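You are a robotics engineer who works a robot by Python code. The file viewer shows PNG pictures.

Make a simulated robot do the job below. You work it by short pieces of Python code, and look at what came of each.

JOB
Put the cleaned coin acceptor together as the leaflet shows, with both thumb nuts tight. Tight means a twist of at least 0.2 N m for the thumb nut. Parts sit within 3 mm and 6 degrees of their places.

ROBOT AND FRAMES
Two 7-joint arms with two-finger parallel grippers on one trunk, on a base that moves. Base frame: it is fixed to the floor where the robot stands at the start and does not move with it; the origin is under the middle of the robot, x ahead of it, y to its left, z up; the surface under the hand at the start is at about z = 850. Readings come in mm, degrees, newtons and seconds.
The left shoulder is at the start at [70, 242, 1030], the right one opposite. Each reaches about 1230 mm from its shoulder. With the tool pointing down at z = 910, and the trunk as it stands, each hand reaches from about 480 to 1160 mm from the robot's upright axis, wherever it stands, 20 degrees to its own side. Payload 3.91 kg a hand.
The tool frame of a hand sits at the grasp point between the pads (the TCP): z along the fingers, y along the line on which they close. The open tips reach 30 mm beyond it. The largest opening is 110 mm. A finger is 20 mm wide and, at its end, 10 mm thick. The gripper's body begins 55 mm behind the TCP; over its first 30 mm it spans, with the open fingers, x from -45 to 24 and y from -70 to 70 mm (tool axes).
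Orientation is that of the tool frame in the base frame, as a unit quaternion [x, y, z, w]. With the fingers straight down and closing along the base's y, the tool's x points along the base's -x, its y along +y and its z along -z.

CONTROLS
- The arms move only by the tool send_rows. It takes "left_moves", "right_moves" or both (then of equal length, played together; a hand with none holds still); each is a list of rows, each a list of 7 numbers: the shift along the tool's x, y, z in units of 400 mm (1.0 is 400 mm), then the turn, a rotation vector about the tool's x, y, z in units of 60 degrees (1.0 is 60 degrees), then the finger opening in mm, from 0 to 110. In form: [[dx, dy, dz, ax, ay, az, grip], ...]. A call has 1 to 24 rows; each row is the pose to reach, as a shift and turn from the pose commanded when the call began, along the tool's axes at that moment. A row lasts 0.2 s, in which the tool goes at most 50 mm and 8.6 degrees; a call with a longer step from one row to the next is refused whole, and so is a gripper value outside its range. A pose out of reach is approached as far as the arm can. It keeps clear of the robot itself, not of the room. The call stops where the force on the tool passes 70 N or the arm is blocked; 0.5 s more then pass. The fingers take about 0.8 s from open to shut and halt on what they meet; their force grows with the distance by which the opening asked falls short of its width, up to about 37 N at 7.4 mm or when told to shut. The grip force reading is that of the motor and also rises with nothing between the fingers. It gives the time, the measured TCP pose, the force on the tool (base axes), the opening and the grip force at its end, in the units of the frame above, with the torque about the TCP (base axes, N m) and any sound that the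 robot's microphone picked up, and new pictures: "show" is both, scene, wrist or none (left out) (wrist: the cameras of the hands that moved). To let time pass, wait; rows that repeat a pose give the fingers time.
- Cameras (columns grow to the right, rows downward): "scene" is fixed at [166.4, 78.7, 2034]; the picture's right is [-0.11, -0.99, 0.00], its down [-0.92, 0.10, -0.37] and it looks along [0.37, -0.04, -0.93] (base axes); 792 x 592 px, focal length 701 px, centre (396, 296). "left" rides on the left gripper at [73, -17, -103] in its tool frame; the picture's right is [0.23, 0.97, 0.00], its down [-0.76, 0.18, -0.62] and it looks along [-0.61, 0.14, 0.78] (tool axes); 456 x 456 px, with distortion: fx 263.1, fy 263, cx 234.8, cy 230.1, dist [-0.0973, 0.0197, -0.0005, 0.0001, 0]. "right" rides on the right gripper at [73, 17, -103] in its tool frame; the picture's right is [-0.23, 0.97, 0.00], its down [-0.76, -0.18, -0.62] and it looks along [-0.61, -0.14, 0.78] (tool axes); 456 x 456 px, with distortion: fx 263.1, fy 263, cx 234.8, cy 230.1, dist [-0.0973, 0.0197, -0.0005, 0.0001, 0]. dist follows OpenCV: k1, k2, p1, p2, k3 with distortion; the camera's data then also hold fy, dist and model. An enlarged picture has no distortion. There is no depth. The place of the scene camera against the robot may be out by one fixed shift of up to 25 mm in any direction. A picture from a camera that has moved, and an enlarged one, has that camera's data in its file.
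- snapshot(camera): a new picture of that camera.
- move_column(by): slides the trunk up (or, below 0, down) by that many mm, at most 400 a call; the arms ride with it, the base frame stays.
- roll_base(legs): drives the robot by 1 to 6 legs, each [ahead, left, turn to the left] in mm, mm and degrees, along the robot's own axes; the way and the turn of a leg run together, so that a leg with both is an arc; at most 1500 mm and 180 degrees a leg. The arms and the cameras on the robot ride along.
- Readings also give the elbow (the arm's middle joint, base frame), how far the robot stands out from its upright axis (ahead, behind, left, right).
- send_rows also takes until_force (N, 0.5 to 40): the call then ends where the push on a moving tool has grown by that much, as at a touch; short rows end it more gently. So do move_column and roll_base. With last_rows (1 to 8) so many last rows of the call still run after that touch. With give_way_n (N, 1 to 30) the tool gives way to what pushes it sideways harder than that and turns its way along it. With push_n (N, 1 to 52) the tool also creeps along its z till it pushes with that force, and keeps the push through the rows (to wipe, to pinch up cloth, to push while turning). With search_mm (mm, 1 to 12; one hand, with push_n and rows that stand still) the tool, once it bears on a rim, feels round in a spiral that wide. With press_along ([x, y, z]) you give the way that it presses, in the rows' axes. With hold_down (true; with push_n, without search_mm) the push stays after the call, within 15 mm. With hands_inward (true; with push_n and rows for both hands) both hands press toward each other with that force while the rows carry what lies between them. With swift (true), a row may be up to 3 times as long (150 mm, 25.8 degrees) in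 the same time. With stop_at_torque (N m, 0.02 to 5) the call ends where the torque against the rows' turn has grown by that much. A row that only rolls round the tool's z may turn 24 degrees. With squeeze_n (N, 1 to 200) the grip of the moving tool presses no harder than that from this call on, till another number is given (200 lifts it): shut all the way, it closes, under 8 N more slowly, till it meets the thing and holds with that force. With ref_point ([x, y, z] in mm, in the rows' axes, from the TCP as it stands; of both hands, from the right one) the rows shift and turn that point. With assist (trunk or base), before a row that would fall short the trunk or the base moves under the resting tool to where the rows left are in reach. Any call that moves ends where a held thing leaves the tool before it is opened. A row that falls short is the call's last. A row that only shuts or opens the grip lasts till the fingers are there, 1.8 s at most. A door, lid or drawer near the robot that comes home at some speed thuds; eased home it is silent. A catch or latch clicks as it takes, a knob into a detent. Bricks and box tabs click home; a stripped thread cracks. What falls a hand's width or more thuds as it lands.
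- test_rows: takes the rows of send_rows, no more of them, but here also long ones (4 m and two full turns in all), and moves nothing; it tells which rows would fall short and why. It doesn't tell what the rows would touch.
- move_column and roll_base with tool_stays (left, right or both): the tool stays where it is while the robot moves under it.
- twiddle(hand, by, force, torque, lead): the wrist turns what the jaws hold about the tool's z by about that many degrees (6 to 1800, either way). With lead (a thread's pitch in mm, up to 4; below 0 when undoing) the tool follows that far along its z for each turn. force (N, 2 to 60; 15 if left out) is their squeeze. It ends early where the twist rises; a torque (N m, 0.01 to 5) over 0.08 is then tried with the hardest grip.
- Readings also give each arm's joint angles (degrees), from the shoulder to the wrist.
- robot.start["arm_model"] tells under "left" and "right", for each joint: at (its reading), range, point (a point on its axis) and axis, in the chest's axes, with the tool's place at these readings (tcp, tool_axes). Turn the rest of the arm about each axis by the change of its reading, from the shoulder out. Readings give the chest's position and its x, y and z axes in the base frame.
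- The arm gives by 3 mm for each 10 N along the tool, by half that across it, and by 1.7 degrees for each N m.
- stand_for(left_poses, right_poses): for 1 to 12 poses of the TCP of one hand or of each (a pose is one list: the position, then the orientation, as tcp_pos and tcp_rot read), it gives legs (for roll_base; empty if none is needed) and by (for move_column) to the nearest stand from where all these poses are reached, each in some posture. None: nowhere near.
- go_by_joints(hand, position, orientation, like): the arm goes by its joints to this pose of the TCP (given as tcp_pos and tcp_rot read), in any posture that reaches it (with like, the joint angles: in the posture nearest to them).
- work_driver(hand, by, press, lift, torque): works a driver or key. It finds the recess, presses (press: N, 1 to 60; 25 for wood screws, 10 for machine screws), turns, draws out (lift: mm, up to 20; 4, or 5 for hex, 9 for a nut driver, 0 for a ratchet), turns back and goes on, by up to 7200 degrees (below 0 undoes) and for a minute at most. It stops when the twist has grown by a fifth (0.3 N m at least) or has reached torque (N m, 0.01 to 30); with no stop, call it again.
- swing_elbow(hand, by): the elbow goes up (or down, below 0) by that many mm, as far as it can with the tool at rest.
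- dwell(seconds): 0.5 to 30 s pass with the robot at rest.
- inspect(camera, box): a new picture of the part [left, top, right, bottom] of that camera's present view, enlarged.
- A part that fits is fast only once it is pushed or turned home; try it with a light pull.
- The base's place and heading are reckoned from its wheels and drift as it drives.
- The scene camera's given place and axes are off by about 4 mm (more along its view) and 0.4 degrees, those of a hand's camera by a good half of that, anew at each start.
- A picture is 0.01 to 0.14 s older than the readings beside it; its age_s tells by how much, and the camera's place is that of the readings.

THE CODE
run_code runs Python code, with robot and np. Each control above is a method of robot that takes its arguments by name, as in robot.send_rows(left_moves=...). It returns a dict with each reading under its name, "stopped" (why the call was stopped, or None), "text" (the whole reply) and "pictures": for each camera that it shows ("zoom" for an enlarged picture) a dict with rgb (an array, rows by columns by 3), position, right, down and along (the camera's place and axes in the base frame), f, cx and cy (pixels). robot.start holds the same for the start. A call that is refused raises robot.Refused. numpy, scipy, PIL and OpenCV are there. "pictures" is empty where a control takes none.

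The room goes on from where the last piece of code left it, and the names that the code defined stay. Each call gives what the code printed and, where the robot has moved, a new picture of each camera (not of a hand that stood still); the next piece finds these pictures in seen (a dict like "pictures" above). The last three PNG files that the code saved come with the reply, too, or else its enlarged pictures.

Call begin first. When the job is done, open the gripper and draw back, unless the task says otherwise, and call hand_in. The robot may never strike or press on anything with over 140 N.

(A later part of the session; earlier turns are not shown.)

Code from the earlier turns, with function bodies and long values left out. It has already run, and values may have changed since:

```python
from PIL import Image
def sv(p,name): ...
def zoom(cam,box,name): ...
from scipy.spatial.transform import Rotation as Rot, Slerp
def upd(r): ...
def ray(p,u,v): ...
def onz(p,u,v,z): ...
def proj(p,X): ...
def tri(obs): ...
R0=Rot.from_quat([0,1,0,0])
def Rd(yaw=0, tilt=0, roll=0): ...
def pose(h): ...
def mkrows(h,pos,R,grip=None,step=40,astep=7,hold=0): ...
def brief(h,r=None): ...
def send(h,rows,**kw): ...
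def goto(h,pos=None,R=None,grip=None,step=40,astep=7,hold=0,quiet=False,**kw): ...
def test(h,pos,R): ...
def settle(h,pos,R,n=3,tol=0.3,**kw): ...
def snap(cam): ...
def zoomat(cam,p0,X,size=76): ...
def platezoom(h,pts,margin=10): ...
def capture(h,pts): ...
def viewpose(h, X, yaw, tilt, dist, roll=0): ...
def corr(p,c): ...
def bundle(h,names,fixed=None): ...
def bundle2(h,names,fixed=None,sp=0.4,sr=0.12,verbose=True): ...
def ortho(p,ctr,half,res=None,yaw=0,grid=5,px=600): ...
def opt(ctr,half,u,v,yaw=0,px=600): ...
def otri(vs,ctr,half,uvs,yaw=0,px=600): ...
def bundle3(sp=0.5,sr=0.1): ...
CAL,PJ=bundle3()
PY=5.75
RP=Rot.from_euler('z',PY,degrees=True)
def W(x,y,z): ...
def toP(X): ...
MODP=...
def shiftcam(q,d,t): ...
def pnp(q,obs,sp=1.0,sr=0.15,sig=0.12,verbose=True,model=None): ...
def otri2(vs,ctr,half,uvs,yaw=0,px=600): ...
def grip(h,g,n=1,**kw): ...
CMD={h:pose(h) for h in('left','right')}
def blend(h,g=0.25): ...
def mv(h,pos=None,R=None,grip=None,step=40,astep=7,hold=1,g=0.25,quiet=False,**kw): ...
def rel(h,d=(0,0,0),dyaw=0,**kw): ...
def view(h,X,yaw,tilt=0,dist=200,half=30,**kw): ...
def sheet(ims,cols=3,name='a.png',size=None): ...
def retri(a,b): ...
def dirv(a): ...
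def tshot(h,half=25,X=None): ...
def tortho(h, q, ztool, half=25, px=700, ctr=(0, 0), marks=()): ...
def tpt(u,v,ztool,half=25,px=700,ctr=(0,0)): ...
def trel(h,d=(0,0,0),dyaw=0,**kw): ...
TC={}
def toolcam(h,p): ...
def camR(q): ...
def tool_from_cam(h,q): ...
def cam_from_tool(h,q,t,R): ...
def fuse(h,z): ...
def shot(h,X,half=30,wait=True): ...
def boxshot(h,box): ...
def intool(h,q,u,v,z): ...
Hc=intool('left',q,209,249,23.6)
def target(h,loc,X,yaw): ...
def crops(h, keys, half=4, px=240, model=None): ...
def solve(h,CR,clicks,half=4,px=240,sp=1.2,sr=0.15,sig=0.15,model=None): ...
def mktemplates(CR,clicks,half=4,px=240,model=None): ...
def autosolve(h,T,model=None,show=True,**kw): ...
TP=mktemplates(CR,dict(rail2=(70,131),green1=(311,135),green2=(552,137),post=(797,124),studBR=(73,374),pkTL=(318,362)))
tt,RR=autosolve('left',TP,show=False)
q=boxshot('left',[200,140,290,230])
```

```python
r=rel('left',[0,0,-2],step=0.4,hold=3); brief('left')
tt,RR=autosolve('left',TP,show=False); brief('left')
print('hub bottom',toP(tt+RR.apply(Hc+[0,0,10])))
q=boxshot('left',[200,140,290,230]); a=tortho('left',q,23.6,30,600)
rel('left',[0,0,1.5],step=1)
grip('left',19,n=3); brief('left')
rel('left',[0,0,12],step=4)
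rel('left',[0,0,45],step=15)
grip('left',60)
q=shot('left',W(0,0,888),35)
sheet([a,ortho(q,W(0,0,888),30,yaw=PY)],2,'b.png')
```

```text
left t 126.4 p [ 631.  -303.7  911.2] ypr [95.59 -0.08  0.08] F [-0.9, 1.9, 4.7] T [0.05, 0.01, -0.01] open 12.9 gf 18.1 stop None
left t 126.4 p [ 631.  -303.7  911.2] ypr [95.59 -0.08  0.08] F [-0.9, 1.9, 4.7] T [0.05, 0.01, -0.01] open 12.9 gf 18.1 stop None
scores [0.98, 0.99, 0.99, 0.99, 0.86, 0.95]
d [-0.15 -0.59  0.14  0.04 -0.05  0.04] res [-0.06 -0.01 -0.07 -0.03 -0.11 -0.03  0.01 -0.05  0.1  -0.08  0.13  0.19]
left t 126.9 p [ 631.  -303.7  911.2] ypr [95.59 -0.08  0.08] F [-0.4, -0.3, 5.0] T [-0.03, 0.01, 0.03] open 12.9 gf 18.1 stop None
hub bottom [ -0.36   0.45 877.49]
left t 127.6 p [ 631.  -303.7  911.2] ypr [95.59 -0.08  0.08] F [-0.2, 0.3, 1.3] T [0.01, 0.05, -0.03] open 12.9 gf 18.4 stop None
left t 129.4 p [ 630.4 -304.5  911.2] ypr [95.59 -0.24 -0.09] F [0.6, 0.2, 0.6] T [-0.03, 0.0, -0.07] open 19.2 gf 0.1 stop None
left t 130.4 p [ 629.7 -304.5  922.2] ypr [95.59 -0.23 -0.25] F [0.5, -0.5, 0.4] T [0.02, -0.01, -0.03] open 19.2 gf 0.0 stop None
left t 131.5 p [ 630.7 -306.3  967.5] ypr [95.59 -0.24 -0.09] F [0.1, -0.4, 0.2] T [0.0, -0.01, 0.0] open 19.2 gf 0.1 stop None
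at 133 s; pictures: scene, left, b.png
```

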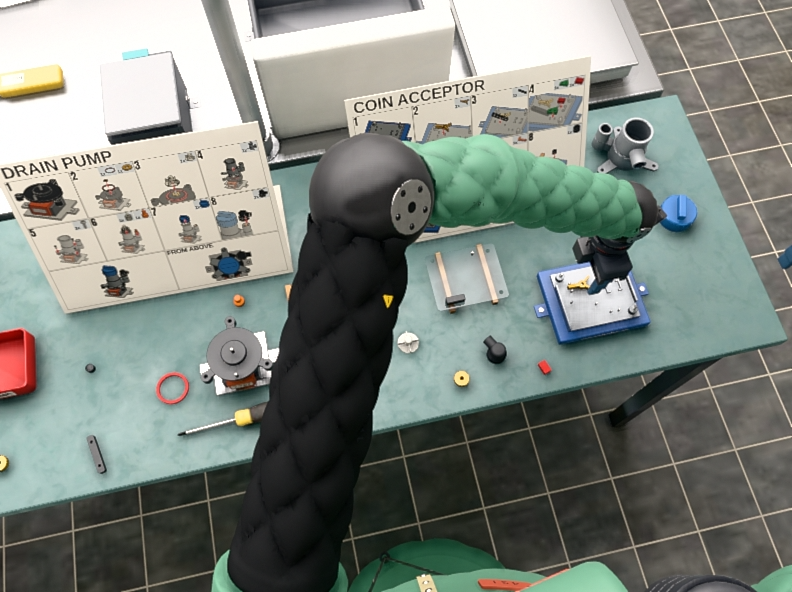

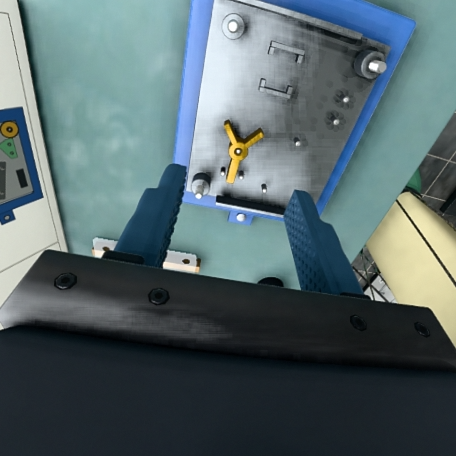

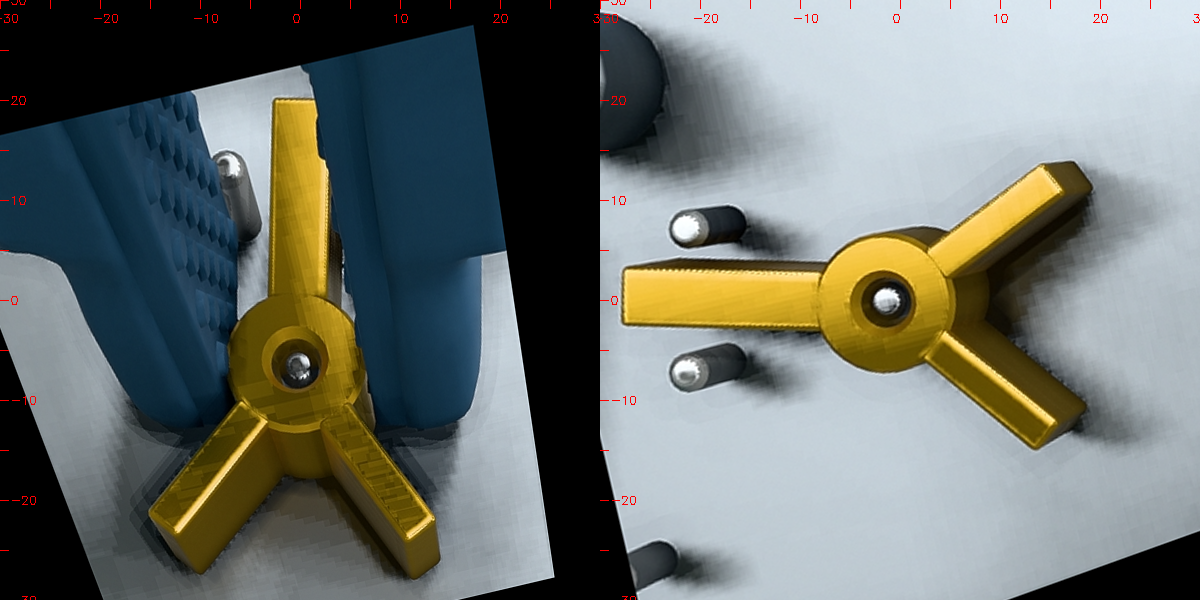

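```python
DZ=-1.3
MODP={k:(v[0],v[1],v[2]+DZ) for k,v in MODP.items()}; MOD={k:W(*v) for k,v in MODP.items()}; ZP=887+DZ; ZPL=877.7
for h in('left','right'):
    # slide the camera along its ray to the fingertips
    d=np.array([6,0,24.])-TC[h]['position']; d/=np.linalg.norm(d)
    CAL[h]=CAL[h].copy(); CAL[h][:3]+=camR(TC[h]).inv().apply(d*1.5); TC[h]['position']=TC[h]['position']+d*1.5
    print(h,CAL[h],TC[h]['position'])
mv('left',[630,-300,1040],Rd(90))
mv('left',[570,100,1050],Rd(40),grip=40)
mv('left',[470,480,1050],Rd(20))
Xr=np.array([432,556,860.])
p0=fuse('left',snap('left')); print(proj(p0,Xr))
v1=shot('left',Xr,50)
Image.fromarray(ortho(v1,Xr,50)).save('a.png')
```

```text
left [-1.95 -3.42  1.72 -0.3   0.1   0.03] [ 74.11 -19.26 -99.52]
right [-0.9  -0.02  1.8  -0.07  0.08  0.05] [  72.13   15.88 -101.58]
left t 134.2 p [ 629.5 -301.  1042.3] ypr [90.16 -0.16 -0.16] F [-0.6, -0.1, 0.7] T [0.01, -0.04, -0.01] open 59.8 gf 0.0 stop None
  large tracking error [-1.8 -1.8 -3.4] [-0.25  0.03  0.13]
left t 137.2 p [ 568.2   98.2 1046.6] ypr [40.13  0.19 -0.18] F [1.4, 0.0, -0.2] T [0.02, -0.03, -0.03] open 39.6 gf 0.1 stop None
  large tracking error [3.  4.6 0.7] [ 0.21  0.15 -0.55]
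left t 139.9 p [ 473.   484.6 1050.7] ypr [19.45  0.07  0.25] F [-0.3, 0.1, -0.2] T [0.02, -0.01, 0.03] open 39.6 gf 0.0 stop None
[311.2  119.67]
at 140 s; pictures: scene, left, a.png
```

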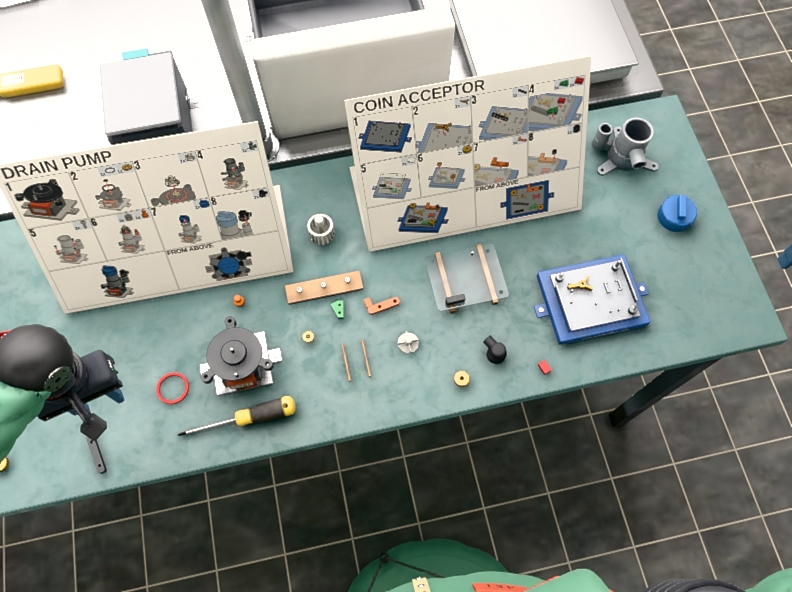

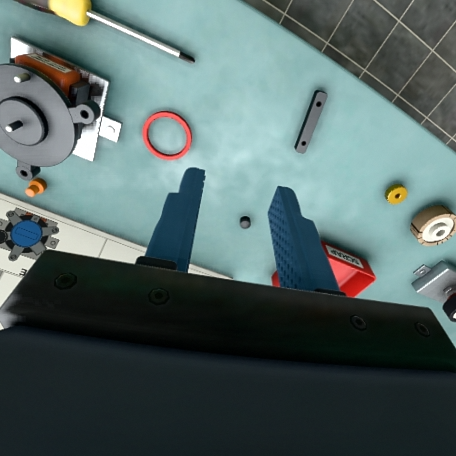

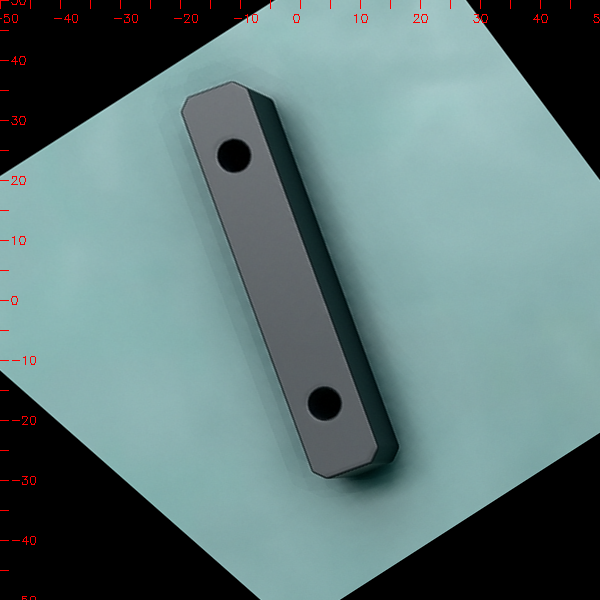

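```python
a=opt(Xr,50,234,155); b=opt(Xr,50,324,403); c=(a+b)/2; yaw=np.degrees(np.arctan2(*(a-b)[[1,0]])); print(a,b,c,yaw)
mv('left',[c[0],c[1],960],Rd(yaw),grip=28)
mv('left',[c[0],c[1],900],Rd(yaw),step=15)
q=shot('left',c,48); zt=q['tcp'][0][2]-860; print(zt)
Image.fromarray(tortho('left',q,zt,40,800)).save('a.png')
```

```text
[456.08 566.92 860.  ] [414.75 551.92 860.  ] [435.42 559.42 860.  ] 19.94599786160095
left t 142.7 p [435.5 558.2 959.2] ypr [20.15 -0.34 -0.06] F [0.4, -0.1, 0.6] T [0.02, -0.01, 0.02] open 28.7 gf 0.0 stop None
left t 144.2 p [433.4 556.7 901.8] ypr [20.15 -0.34 -0.06] F [-0.4, 0.6, 0.5] T [-0.01, 0.04, 0.01] open 28.7 gf 0.0 stop None
41.37881964137182
at 145 s; pictures: scene, left, a.png
```

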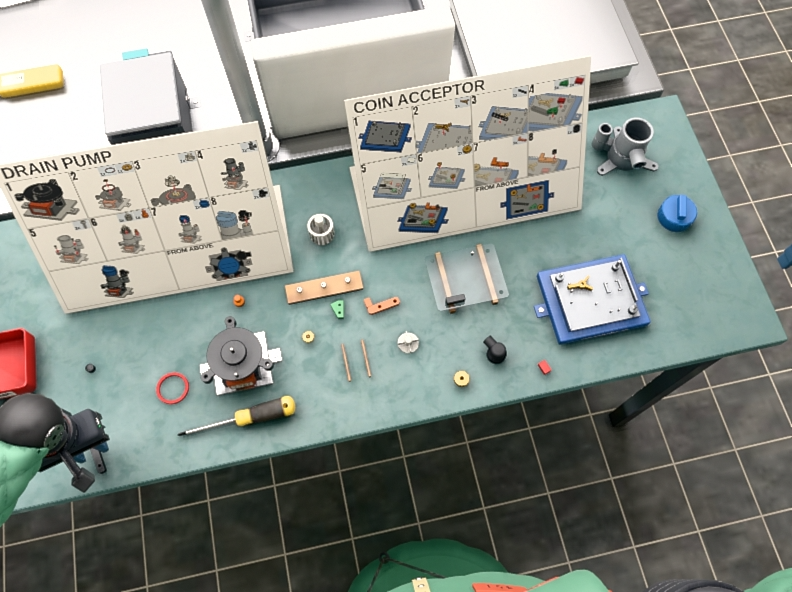

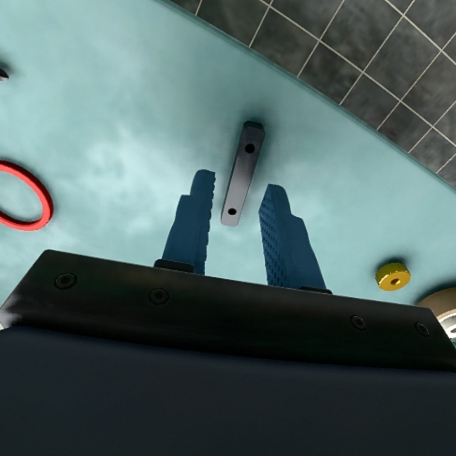

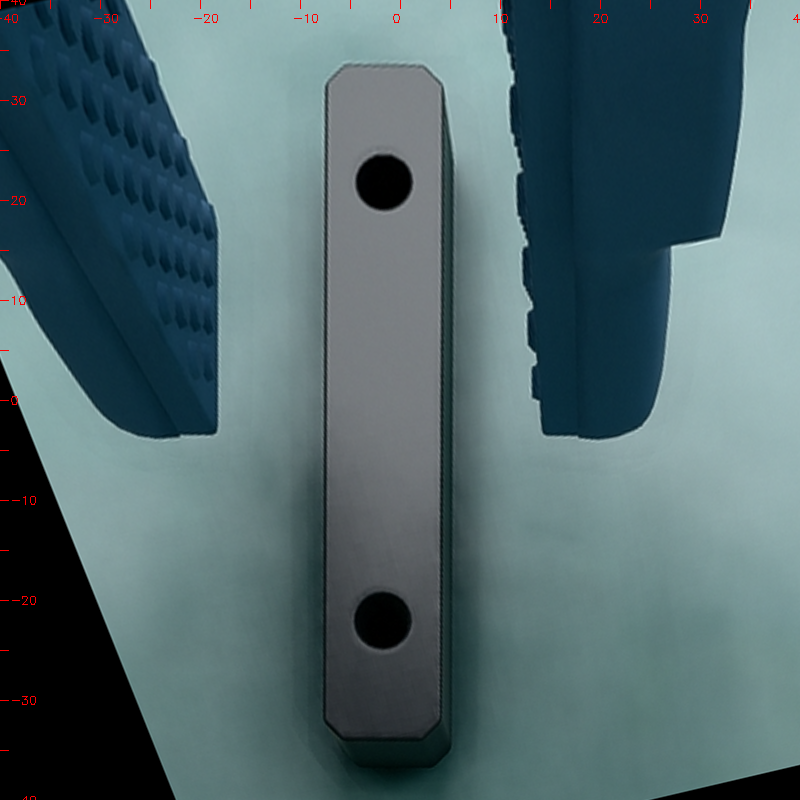

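```python
def down_touch(h,dist,f=3,step=1.0):
    r=rel(h,[0,0,-dist],step=step,until_force=f); return r
trel('left',[0,1.1,13],step=7)
down_touch('left',12)
zt0=pose('left')[0][2]
rel('left',[0,0,3.5],step=2,hold=2)
r=grip('left',0,n=3,squeeze_n=25); brief('left')
q=tshot('left',48); a=tortho('left',q,23.5,40,800)
rel('left',[0,0,25],step=10)
q=tshot('left',48); b=tortho('left',q,23.5,40,800); brief('left')
sheet([a,b],2)
```

```text
left t 145.6 p [433.4 559.8 887.8] ypr [20.15 -0.36  0.05] F [-0.2, -0.6, -0.1] T [-0.01, 0.04, 0.0] open 28.7 gf 0.0 stop None
left t 148.3 p [434.7 559.4 880.2] ypr [20.15 -0.36  0.05] F [0.0, 0.8, 0.0] T [0.02, 0.02, -0.01] open 28.7 gf 0.0 stop stopped in row 11 (left hand): the force on the tool changed by as much as was asked; the commanded pose now lies on the row's line, as far along as the tool got
left t 149.2 p [435.2 557.9 883.3] ypr [20.15 -0.36  0.05] F [-0.2, -0.9, 0.3] T [0.03, 0.02, 0.01] open 28.7 gf 0.1 stop None
left t 150.8 p [434.9 557.4 883.3] ypr [20.15 -0.11 -0.02] F [0.1, 0.5, 0.8] T [0.0, 0.0, 0.01] open 10.9 gf 24.4 stop None
left t 152.3 p [434.6 556.8 909.9] ypr [20.15 -0.11 -0.02] F [0.5, 1.0, -0.2] T [-0.04, 0.0, 0.01] open 10.9 gf 24.8 stop None
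left t 152.8 p [434.7 556.9 909.7] ypr [20.15 -0.11 -0.02] F [-0.3, 0.5, 0.3] T [0.03, 0.0, 0.0] open 10.9 gf 24.8 stop None
at 153 s; pictures: scene, left, a.png
```

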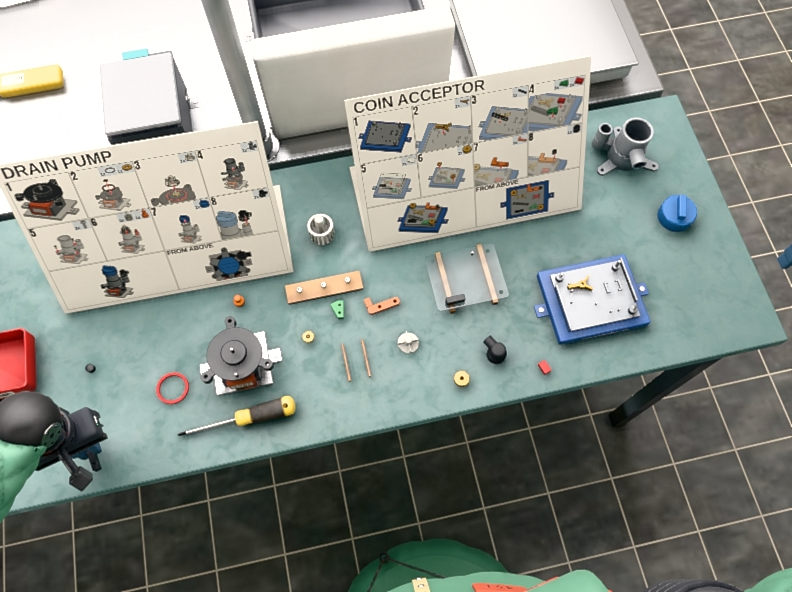

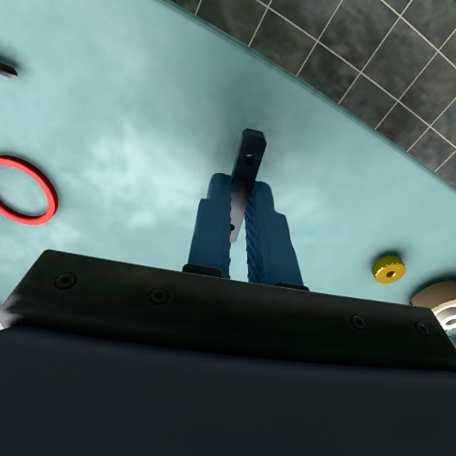

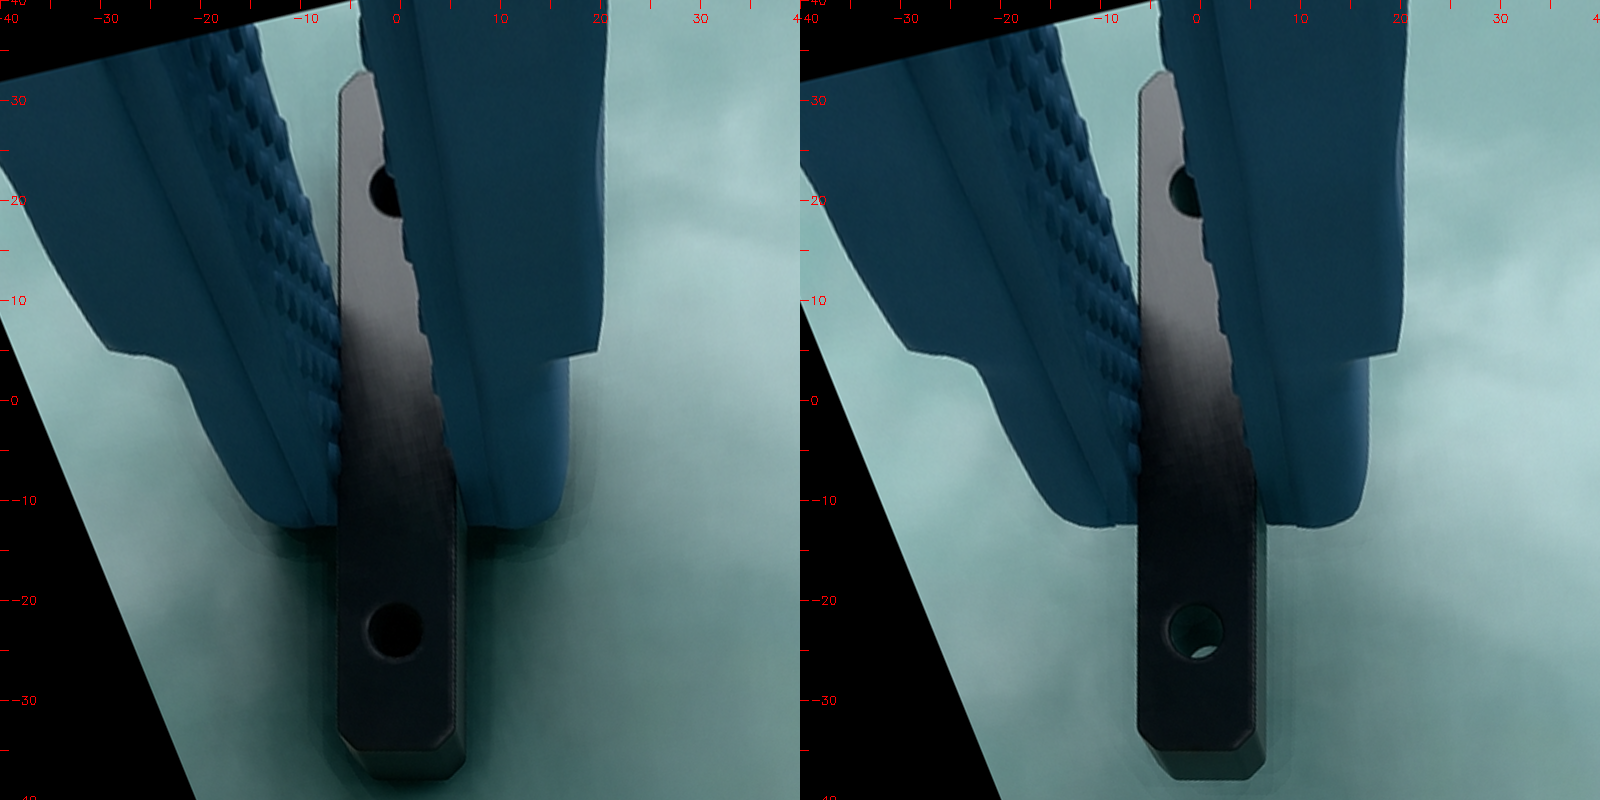

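```python
H1=np.array([23.15,0.35,33.3]); H2=np.array([-20.95,0.25,33.3])   # hole bottoms in the tool
def target2(l1,l2,X1,X2):
    a=np.degrees(np.arctan2(*(np.array(X2)-X1)[[1,0]])); d=R0.apply(l2-l1); b=np.degrees(np.arctan2(d[1],d[0]))
    yaw=(a-b+180)%360-180; R=Rd(yaw); return (np.array(X1)+X2)/2-R.apply((l1+l2)/2),R,yaw
def at(k,z): X=MOD[k].copy(); X[2]=z; return X
pos,R,yaw=target2(H1,H2,at('rail2',891),at('rail1',891)); print(pos,yaw)
mv('left',[450,540,1030],Rd(20))
mv('left',[570,100,1030],Rd(50))
mv('left',[pos[0],pos[1],1030],R)
mv('left',pos+[0,0,20],R,step=30)
mv('left',pos,R,step=5,until_force=4)
CR=crops('left',['pivot','green1','green2','post','studBR','pkTL','pkBL','pkBR','stopA','stopB','studTL'])
q=tshot('left',48); Image.fromarray(tortho('left',q,23.3,40,800)).save('b.png')
```

```text
[ 596.64 -306.85  924.3 ] 79.69273558439988
left t 154.1 p [ 451.5  538.6 1028.3] ypr [20.39  0.49 -0.14] F [-0.1, 0.3, -0.4] T [-0.01, 0.01, -0.02] open 10.9 gf 24.9 stop None
left t 157.2 p [ 567.4  100.3 1030.5] ypr [50.05  0.2  -0.16] F [0.5, -0.3, 0.2] T [-0.03, 0.0, 0.0] open 10.9 gf 23.9 stop None
  large tracking error [1.06 2.65 5.  ] [-0.   -0.    0.17]
left t 160.0 p [ 597.7 -304.2 1035. ] ypr [79.86  0.    0.  ] F [-0.5, 0.5, 0.1] T [-0.01, 0.02, 0.01] open 10.9 gf 24.4 stop None
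  large tracking error [ 0.66 -3.65 -1.8 ] [-0.    0.    0.17]
left t 161.9 p [ 597.3 -310.5  942.5] ypr [79.86  0.    0.  ] F [-0.7, -0.6, -1.0] T [0.01, -0.01, 0.05] open 10.9 gf 24.6 stop None
left t 163.1 p [ 597.1 -306.1  925.3] ypr [79.45 -0.15  0.18] F [0.0, -1.2, 0.3] T [-0.01, 0.06, -0.03] open 10.9 gf 24.7 stop None
at 164 s; pictures: scene, left, a.png, b.png
```

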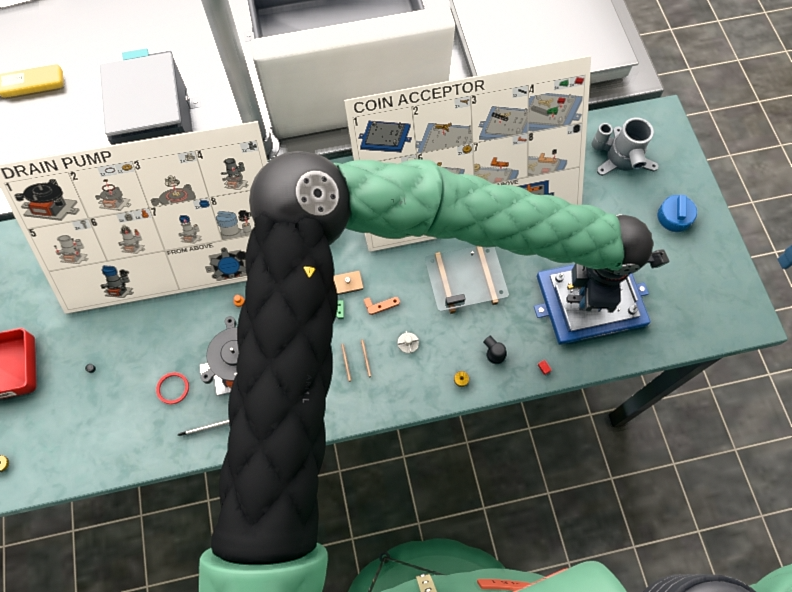

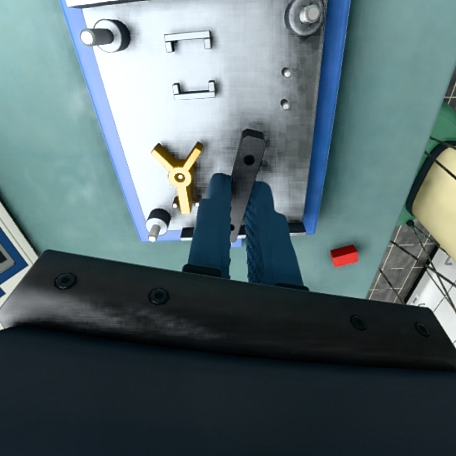

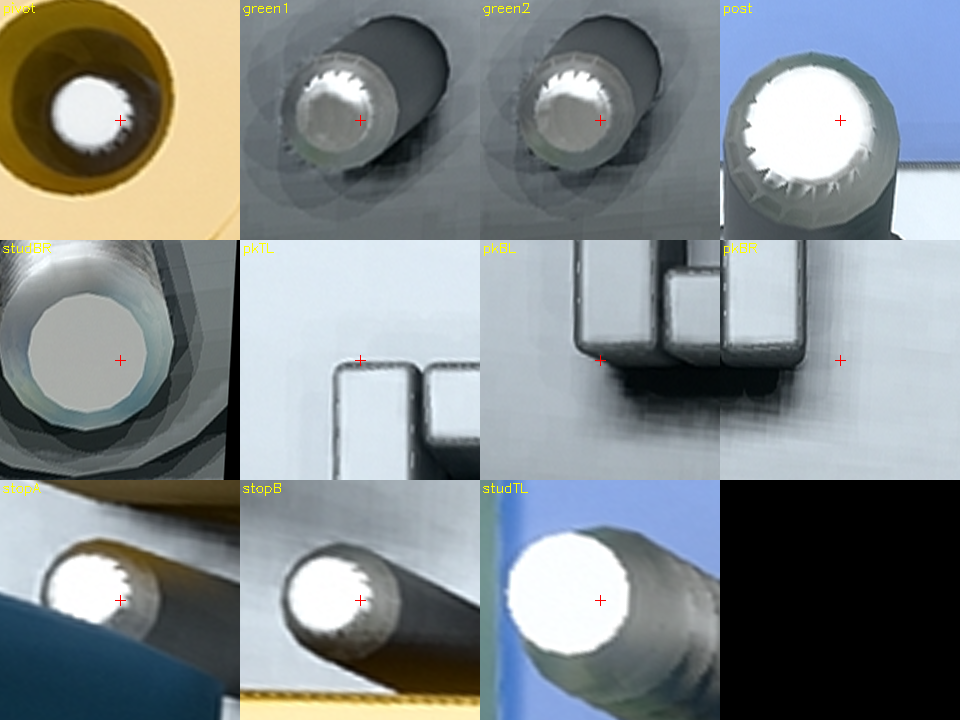

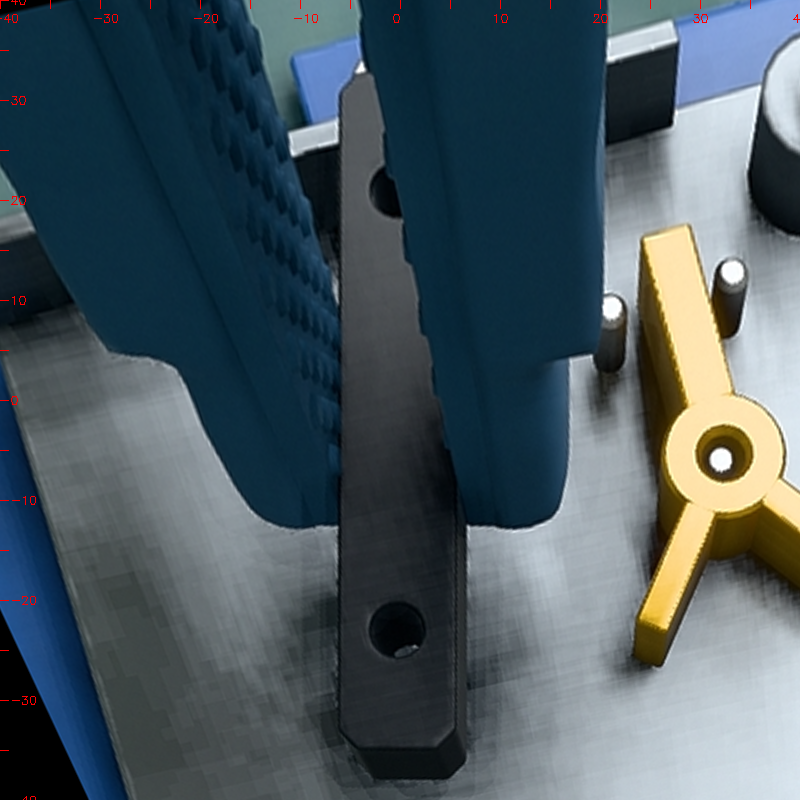

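```python
def blend(h,g=0.25):
    p,R=CMD[h]; pm,Rm=pose(h); dp=pm-p; dr=(Rm*R.inv()).as_rotvec()
    if np.linalg.norm(dp)>8 or np.degrees(np.linalg.norm(dr))>2: print('  large tracking error',dp,np.degrees(dr)); g=1
    CMD[h]=(p+g*dp,Rot.from_rotvec(g*dr)*R)
ck=dict(pivot=(90,113),green1=(334,114),green2=(572,115),post=(806,123),studBR=(88,352),pkTL=(335,364),stopB=(327,594),studTL=(568,593))
tt,RR=solve('left',CR,ck); TP=mktemplates(CR,ck)
def report(tt,RR,pairs):
    A=np.array([tt+RR.apply(l) for l,k in pairs]); B=np.array([MOD[k] if isinstance(k,str) else k for l,k in pairs])
    for a,b in zip(A,B): print('   off (plate axes)',RP.inv().apply(a-b)[:2],'z',a[2].round(2))
    d=(B-A).mean(0); d[2]=0; dy=0
    if len(pairs)>1:
        a=(A-A.mean(0))[:,:2]; b=(B-B.mean(0))[:,:2]
        dy=np.degrees(np.arctan2((a[:,0]*b[:,1]-a[:,1]*b[:,0]).sum(),(a*b).sum()))
        c=A.mean(0)-tt; d+=c-Rot.from_euler('z',dy,degrees=True).apply(c)
    print('   correction',d,round(dy,2),'tilt',(RR*R0.inv()).as_euler('ZYX',degrees=True))
    return d,dy
pairs=[(H1,'rail2'),(H2,'rail1')]
d,dy=report(tt,RR,pairs)
rel('left',d+[0,0,-3],dy,hold=2)
tt,RR=autosolve('left',TP,show=False); d,dy=report(tt,RR,pairs)
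```

```text
d [ 0.02 -0.96  0.19 -0.13  0.06  0.01] res [ 0.12 -0.04 -0.    0.12 -0.04  0.09 -0.12 -0.16  0.06 -0.04 -0.18  0.2   0.06 -0.11  0.1  -0.08]
   off (plate axes) [-0.08 -0.47] z 892.05
   off (plate axes) [ 0.17 -0.38] z 892.02
   correction [-0.09  0.42  0.  ] 0.27 tilt [79.42  0.04  0.15]
left t 164.8 p [ 597.3 -306.3  920.8] ypr [79.45 -0.15  0.18] F [0.5, 0.0, -0.4] T [0.0, -0.03, 0.03] open 10.9 gf 24.8 stop None
scores [0.99, 0.98, 0.97, 0.99, 0.99, 0.97, 0.87, 0.99]
d [ 0.62 -0.81  0.58 -0.13  0.05 -0.02] res [ 0.14 -0.04 -0.    0.12 -0.06  0.04 -0.11 -0.15  0.09 -0.03 -0.17  0.26  0.04 -0.11  0.06 -0.09]
   off (plate axes) [-0.29  0.28] z 887.14
   off (plate axes) [-0.04  0.37] z 887.1
   correction [ 0.19 -0.31 -0.  ] 0.27 tilt [79.42  0.05  0.16]
at 165 s; pictures: scene, left, 345_zoom.png, 346_zoom.png, 347_zoom.png
```

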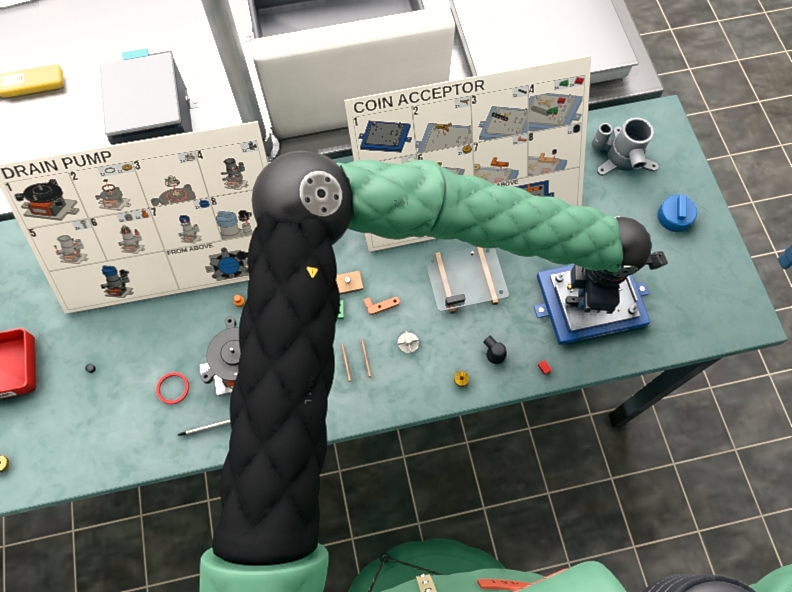

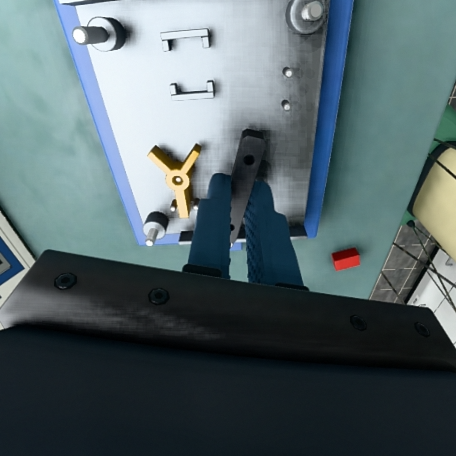

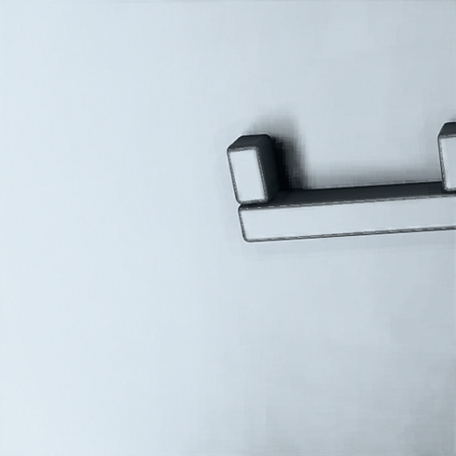

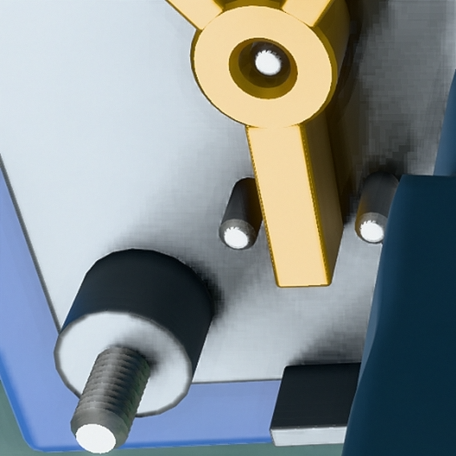

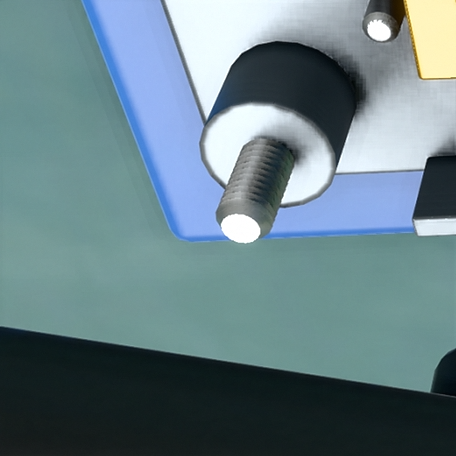

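```python
r=rel('left',d*0.7+[0,0,-13],step=0.6,until_force=6)
tt,RR=autosolve('left',TP,show=False); d,dy=report(tt,RR,pairs); brief('left')
q=tshot('left',48); Image.fromarray(tortho('left',q,23.3,40,600)).save('b.png')
```

```text
left t 167.5 p [ 596.9 -304.9  920. ] ypr [79.45  0.22 -0.26] F [2.6, -0.3, 0.8] T [-0.08, -0.08, 0.01] open 10.9 gf 24.1 stop stopped in row 8 (left hand): the force on the tool changed by as much as was asked; the commanded pose now lies on the row's line, as far along as the tool got
scores [1.0, 0.98, 0.98, 0.99, 0.99, 0.98, 0.99, 0.99]
d [-0.15 -1.37 -0.36 -0.13  0.07  0.05] res [ 0.15 -0.05 -0.01  0.11 -0.05  0.09 -0.13 -0.16  0.05 -0.05 -0.17  0.24  0.08 -0.1   0.08 -0.09]
   off (plate axes) [-0.84  0.04] z 886.44
   off (plate axes) [-0.67  0.15] z 886.17
   correction [ 0.76 -0.02  0.  ] 0.17 tilt [79.52  0.34 -0.17]
left t 168.0 p [ 596.9 -304.9  920. ] ypr [79.45  0.22 -0.26] F [2.9, -1.2, 0.0] T [-0.09, -0.08, 0.0] open 10.9 gf 24.0 stop None
at 168 s; pictures: scene, b.png
```

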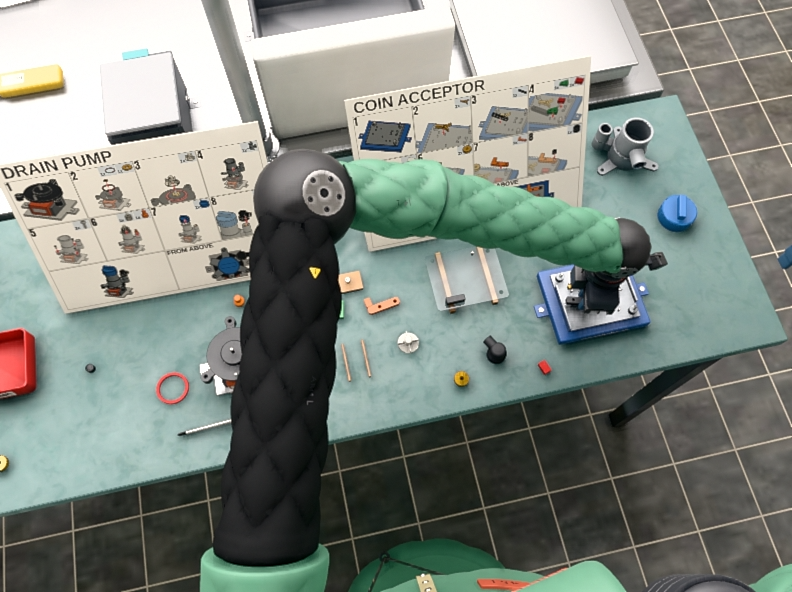

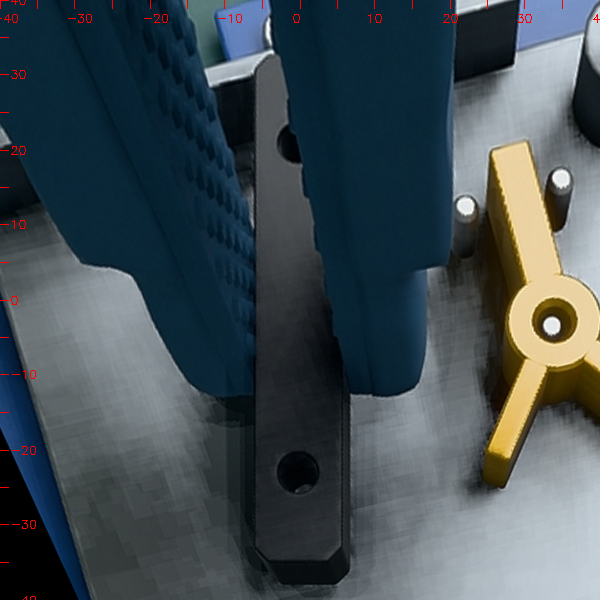

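```python
rel('left',[1.2,-0.2,0.3],hold=2)
tt,RR=autosolve('left',TP,show=False); d,dy=report(tt,RR,pairs); brief('left')
r=rel('left',[0,0,-11],step=0.5,until_force=6)
tt,RR=autosolve('left',TP,show=False); d,dy=report(tt,RR,pairs); brief('left')
q=tshot('left',48); Image.fromarray(tortho('left',q,23.3,40,600)).save('b.png')
```

```text
left t 169.2 p [ 597.8 -304.9  919.7] ypr [79.45  0.16 -0.01] F [-0.1, -0.7, -0.5] T [0.02, -0.01, 0.0] open 10.9 gf 24.2 stop None
scores [0.99, 0.97, 0.97, 0.99, 0.99, 0.98, 0.86, 0.99]
d [-0.19 -1.32 -0.15 -0.13  0.06  0.07] res [ 0.14 -0.04 -0.01  0.12 -0.05  0.06 -0.13 -0.18  0.04 -0.03 -0.18  0.24  0.07 -0.11  0.11 -0.07]
   off (plate axes) [ 0.25 -0.02] z 886.97
   off (plate axes) [0.42 0.09] z 886.76
   correction [-0.34 -0.06  0.  ] 0.18 tilt [79.52  0.27 -0.03]
left t 169.7 p [ 597.8 -304.9  919.7] ypr [79.45  0.07 -0.09] F [-0.1, 0.6, -0.4] T [-0.04, 0.01, -0.01] open 10.9 gf 24.2 stop None
left t 174.7 p [ 597.2 -306.   911.1] ypr [79.45  0.16 -0.01] F [-0.8, -1.0, 0.4] T [-0.01, 0.03, -0.03] open 10.9 gf 24.8 stop stopped in row 22 (left hand): the force on the tool changed by as much as was asked; the commanded pose now lies on the row's line, as far along as the tool got
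scores [0.99, 0.96, 0.94, 0.99, 0.98, 0.98, 0.88, 0.98]
d [ 0.35 -0.72  0.24 -0.15  0.05  0.05] res [ 0.1  -0.08  0.    0.09 -0.04  0.09 -0.12 -0.16  0.06 -0.03 -0.18  0.26  0.07 -0.07  0.11 -0.09]
   off (plate axes) [ 0.49 -0.27] z 878.57
   off (plate axes) [ 0.64 -0.15] z 878.33
   correction [-0.58  0.15  0.  ] 0.14 tilt [79.55  0.31  0.03]
left t 175.2 p [ 597.2 -305.9  911.3] ypr [79.45  0.16 -0.01] F [0.0, -1.0, -0.2] T [-0.01, -0.01, -0.02] open 10.9 gf 24.4 stop None
at 176 s; pictures: scene, left, b.png
```

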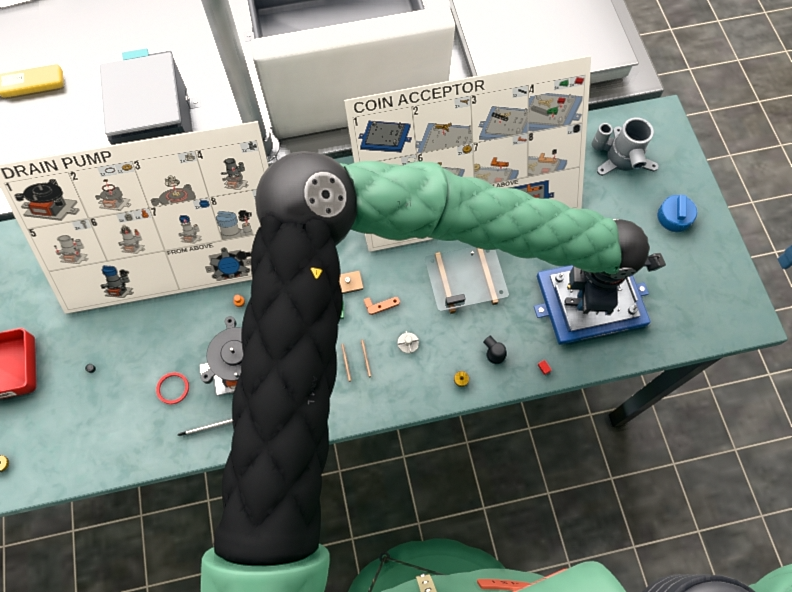

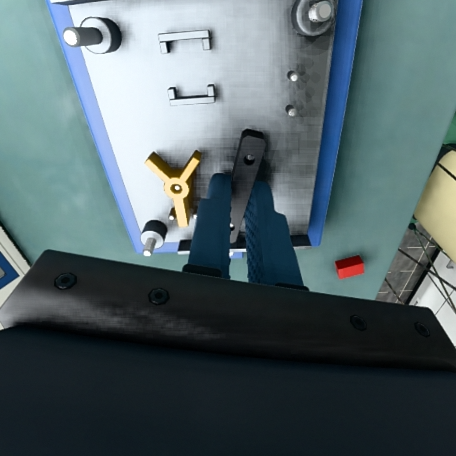

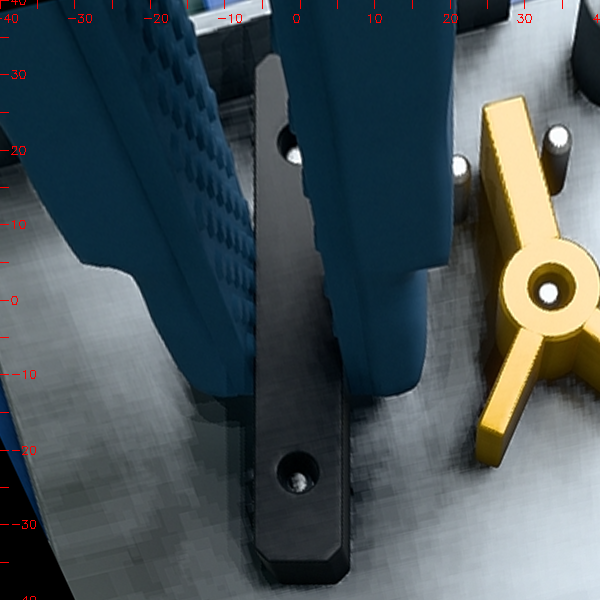

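```python
def release(h,w,up=55):
    grip(h,w,n=3); brief(h)
    rel(h,[0,0,14],step=4,quiet=True); rel(h,[0,0,up-14],step=15)
release('left',17)
grip('left',70)
q=shot('left',W(-22,-10,888),62)
Image.fromarray(ortho(q,W(-22,-10,887.7),60,yaw=PY,px=700)).save('a.png')
mv('left',[600,-280,1030],Rd(70))
Xg=np.array([642,135,860.])
mv('left',[610,120,1030],Rd(0),grip=60)
v1=shot('left',Xg,35)
Image.fromarray(ortho(v1,Xg,35)).save('b.png')
```

```text
left t 176.8 p [ 597.4 -305.8  910.7] ypr [79.45  0.09  0.07] F [-0.9, 0.4, -0.3] T [-0.04, 0.0, -0.01] open 17.0 gf 0.1 stop None
left t 179.2 p [ 598.4 -306.3  966.3] ypr [79.45  0.09  0.07] F [0.1, -0.3, -0.4] T [0.01, 0.04, -0.04] open 17.0 gf 0.1 stop None
left t 181.6 p [ 601.5 -279.9 1030.1] ypr [70.3  0.   0. ] F [0.3, -0.4, 0.0] T [0.02, -0.02, -0.02] open 69.7 gf 0.1 stop None
left t 184.5 p [ 610.4  121.1 1026. ] ypr [ 0.23 -0.    0.11] F [-0.4, 0.2, 0.6] T [-0.03, -0.01, -0.01] open 59.6 gf 0.1 stop None
at 185 s; pictures: scene, left, a.png, b.png
```

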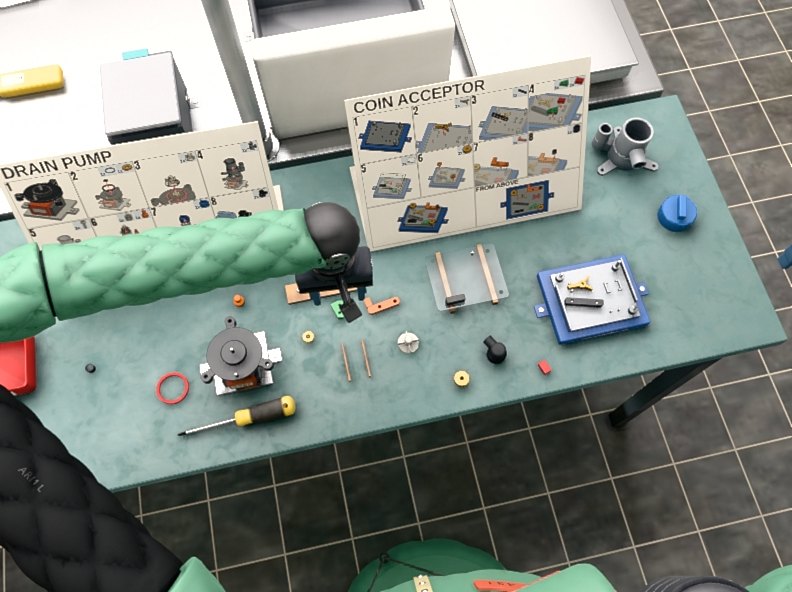

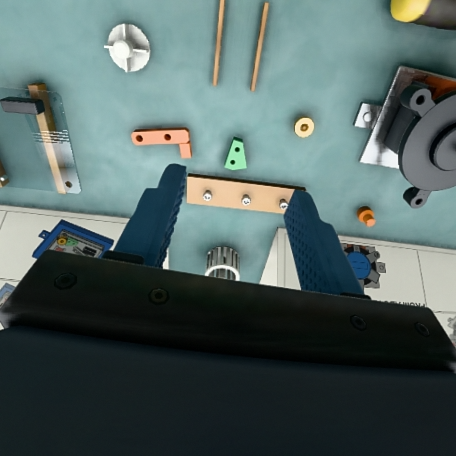

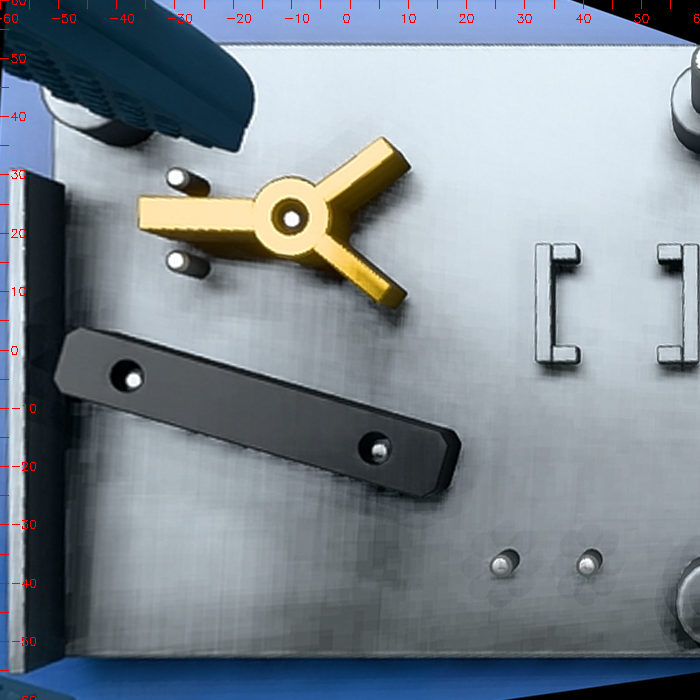

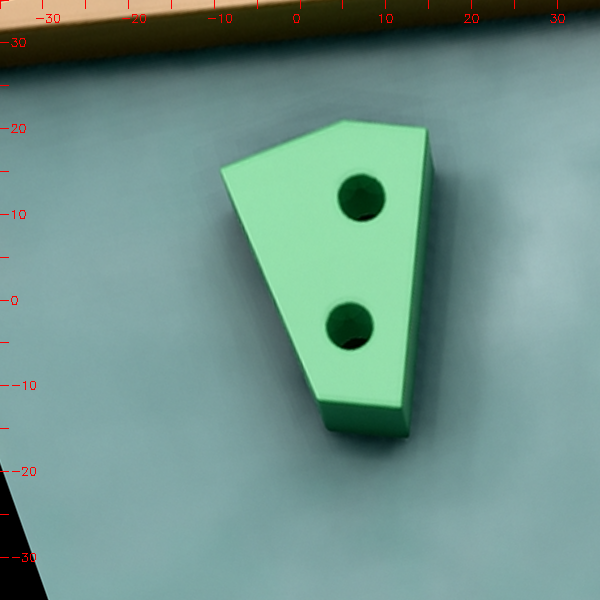

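```python
h2=opt(Xg,35,361,197); h1=opt(Xg,35,350,326); yaw=-5.05
c=h2-2.5*dirv(yaw)+5.75*dirv(yaw+90); print(h1,h2,c)
mv('left',[c[0],c[1],960],Rd(yaw),grip=40)
mv('left',[c[0],c[1],900],Rd(yaw),step=12)
q=shot('left',c,36); zt=q['tcp'][0][2]-860; print(zt)
Image.fromarray(tortho('left',q,zt,30,600)).save('a.png')
```

```text
[638.91 129.11 860.  ] [653.96 127.83 860.  ] [651.97 133.77 860.  ]
left t 186.8 p [651.2 132.9 962.6] ypr [-5.04  0.11 -0.01] F [-1.2, -0.6, -0.3] T [0.02, 0.0, -0.01] open 39.7 gf 0.0 stop None
left t 188.3 p [651.4 135.  900.1] ypr [-5.04  0.11 -0.01] F [-0.1, 0.3, 0.4] T [0.0, -0.03, 0.0] open 39.7 gf 0.2 stop None
41.22588342833717
at 189 s; pictures: scene, left, a.png
```

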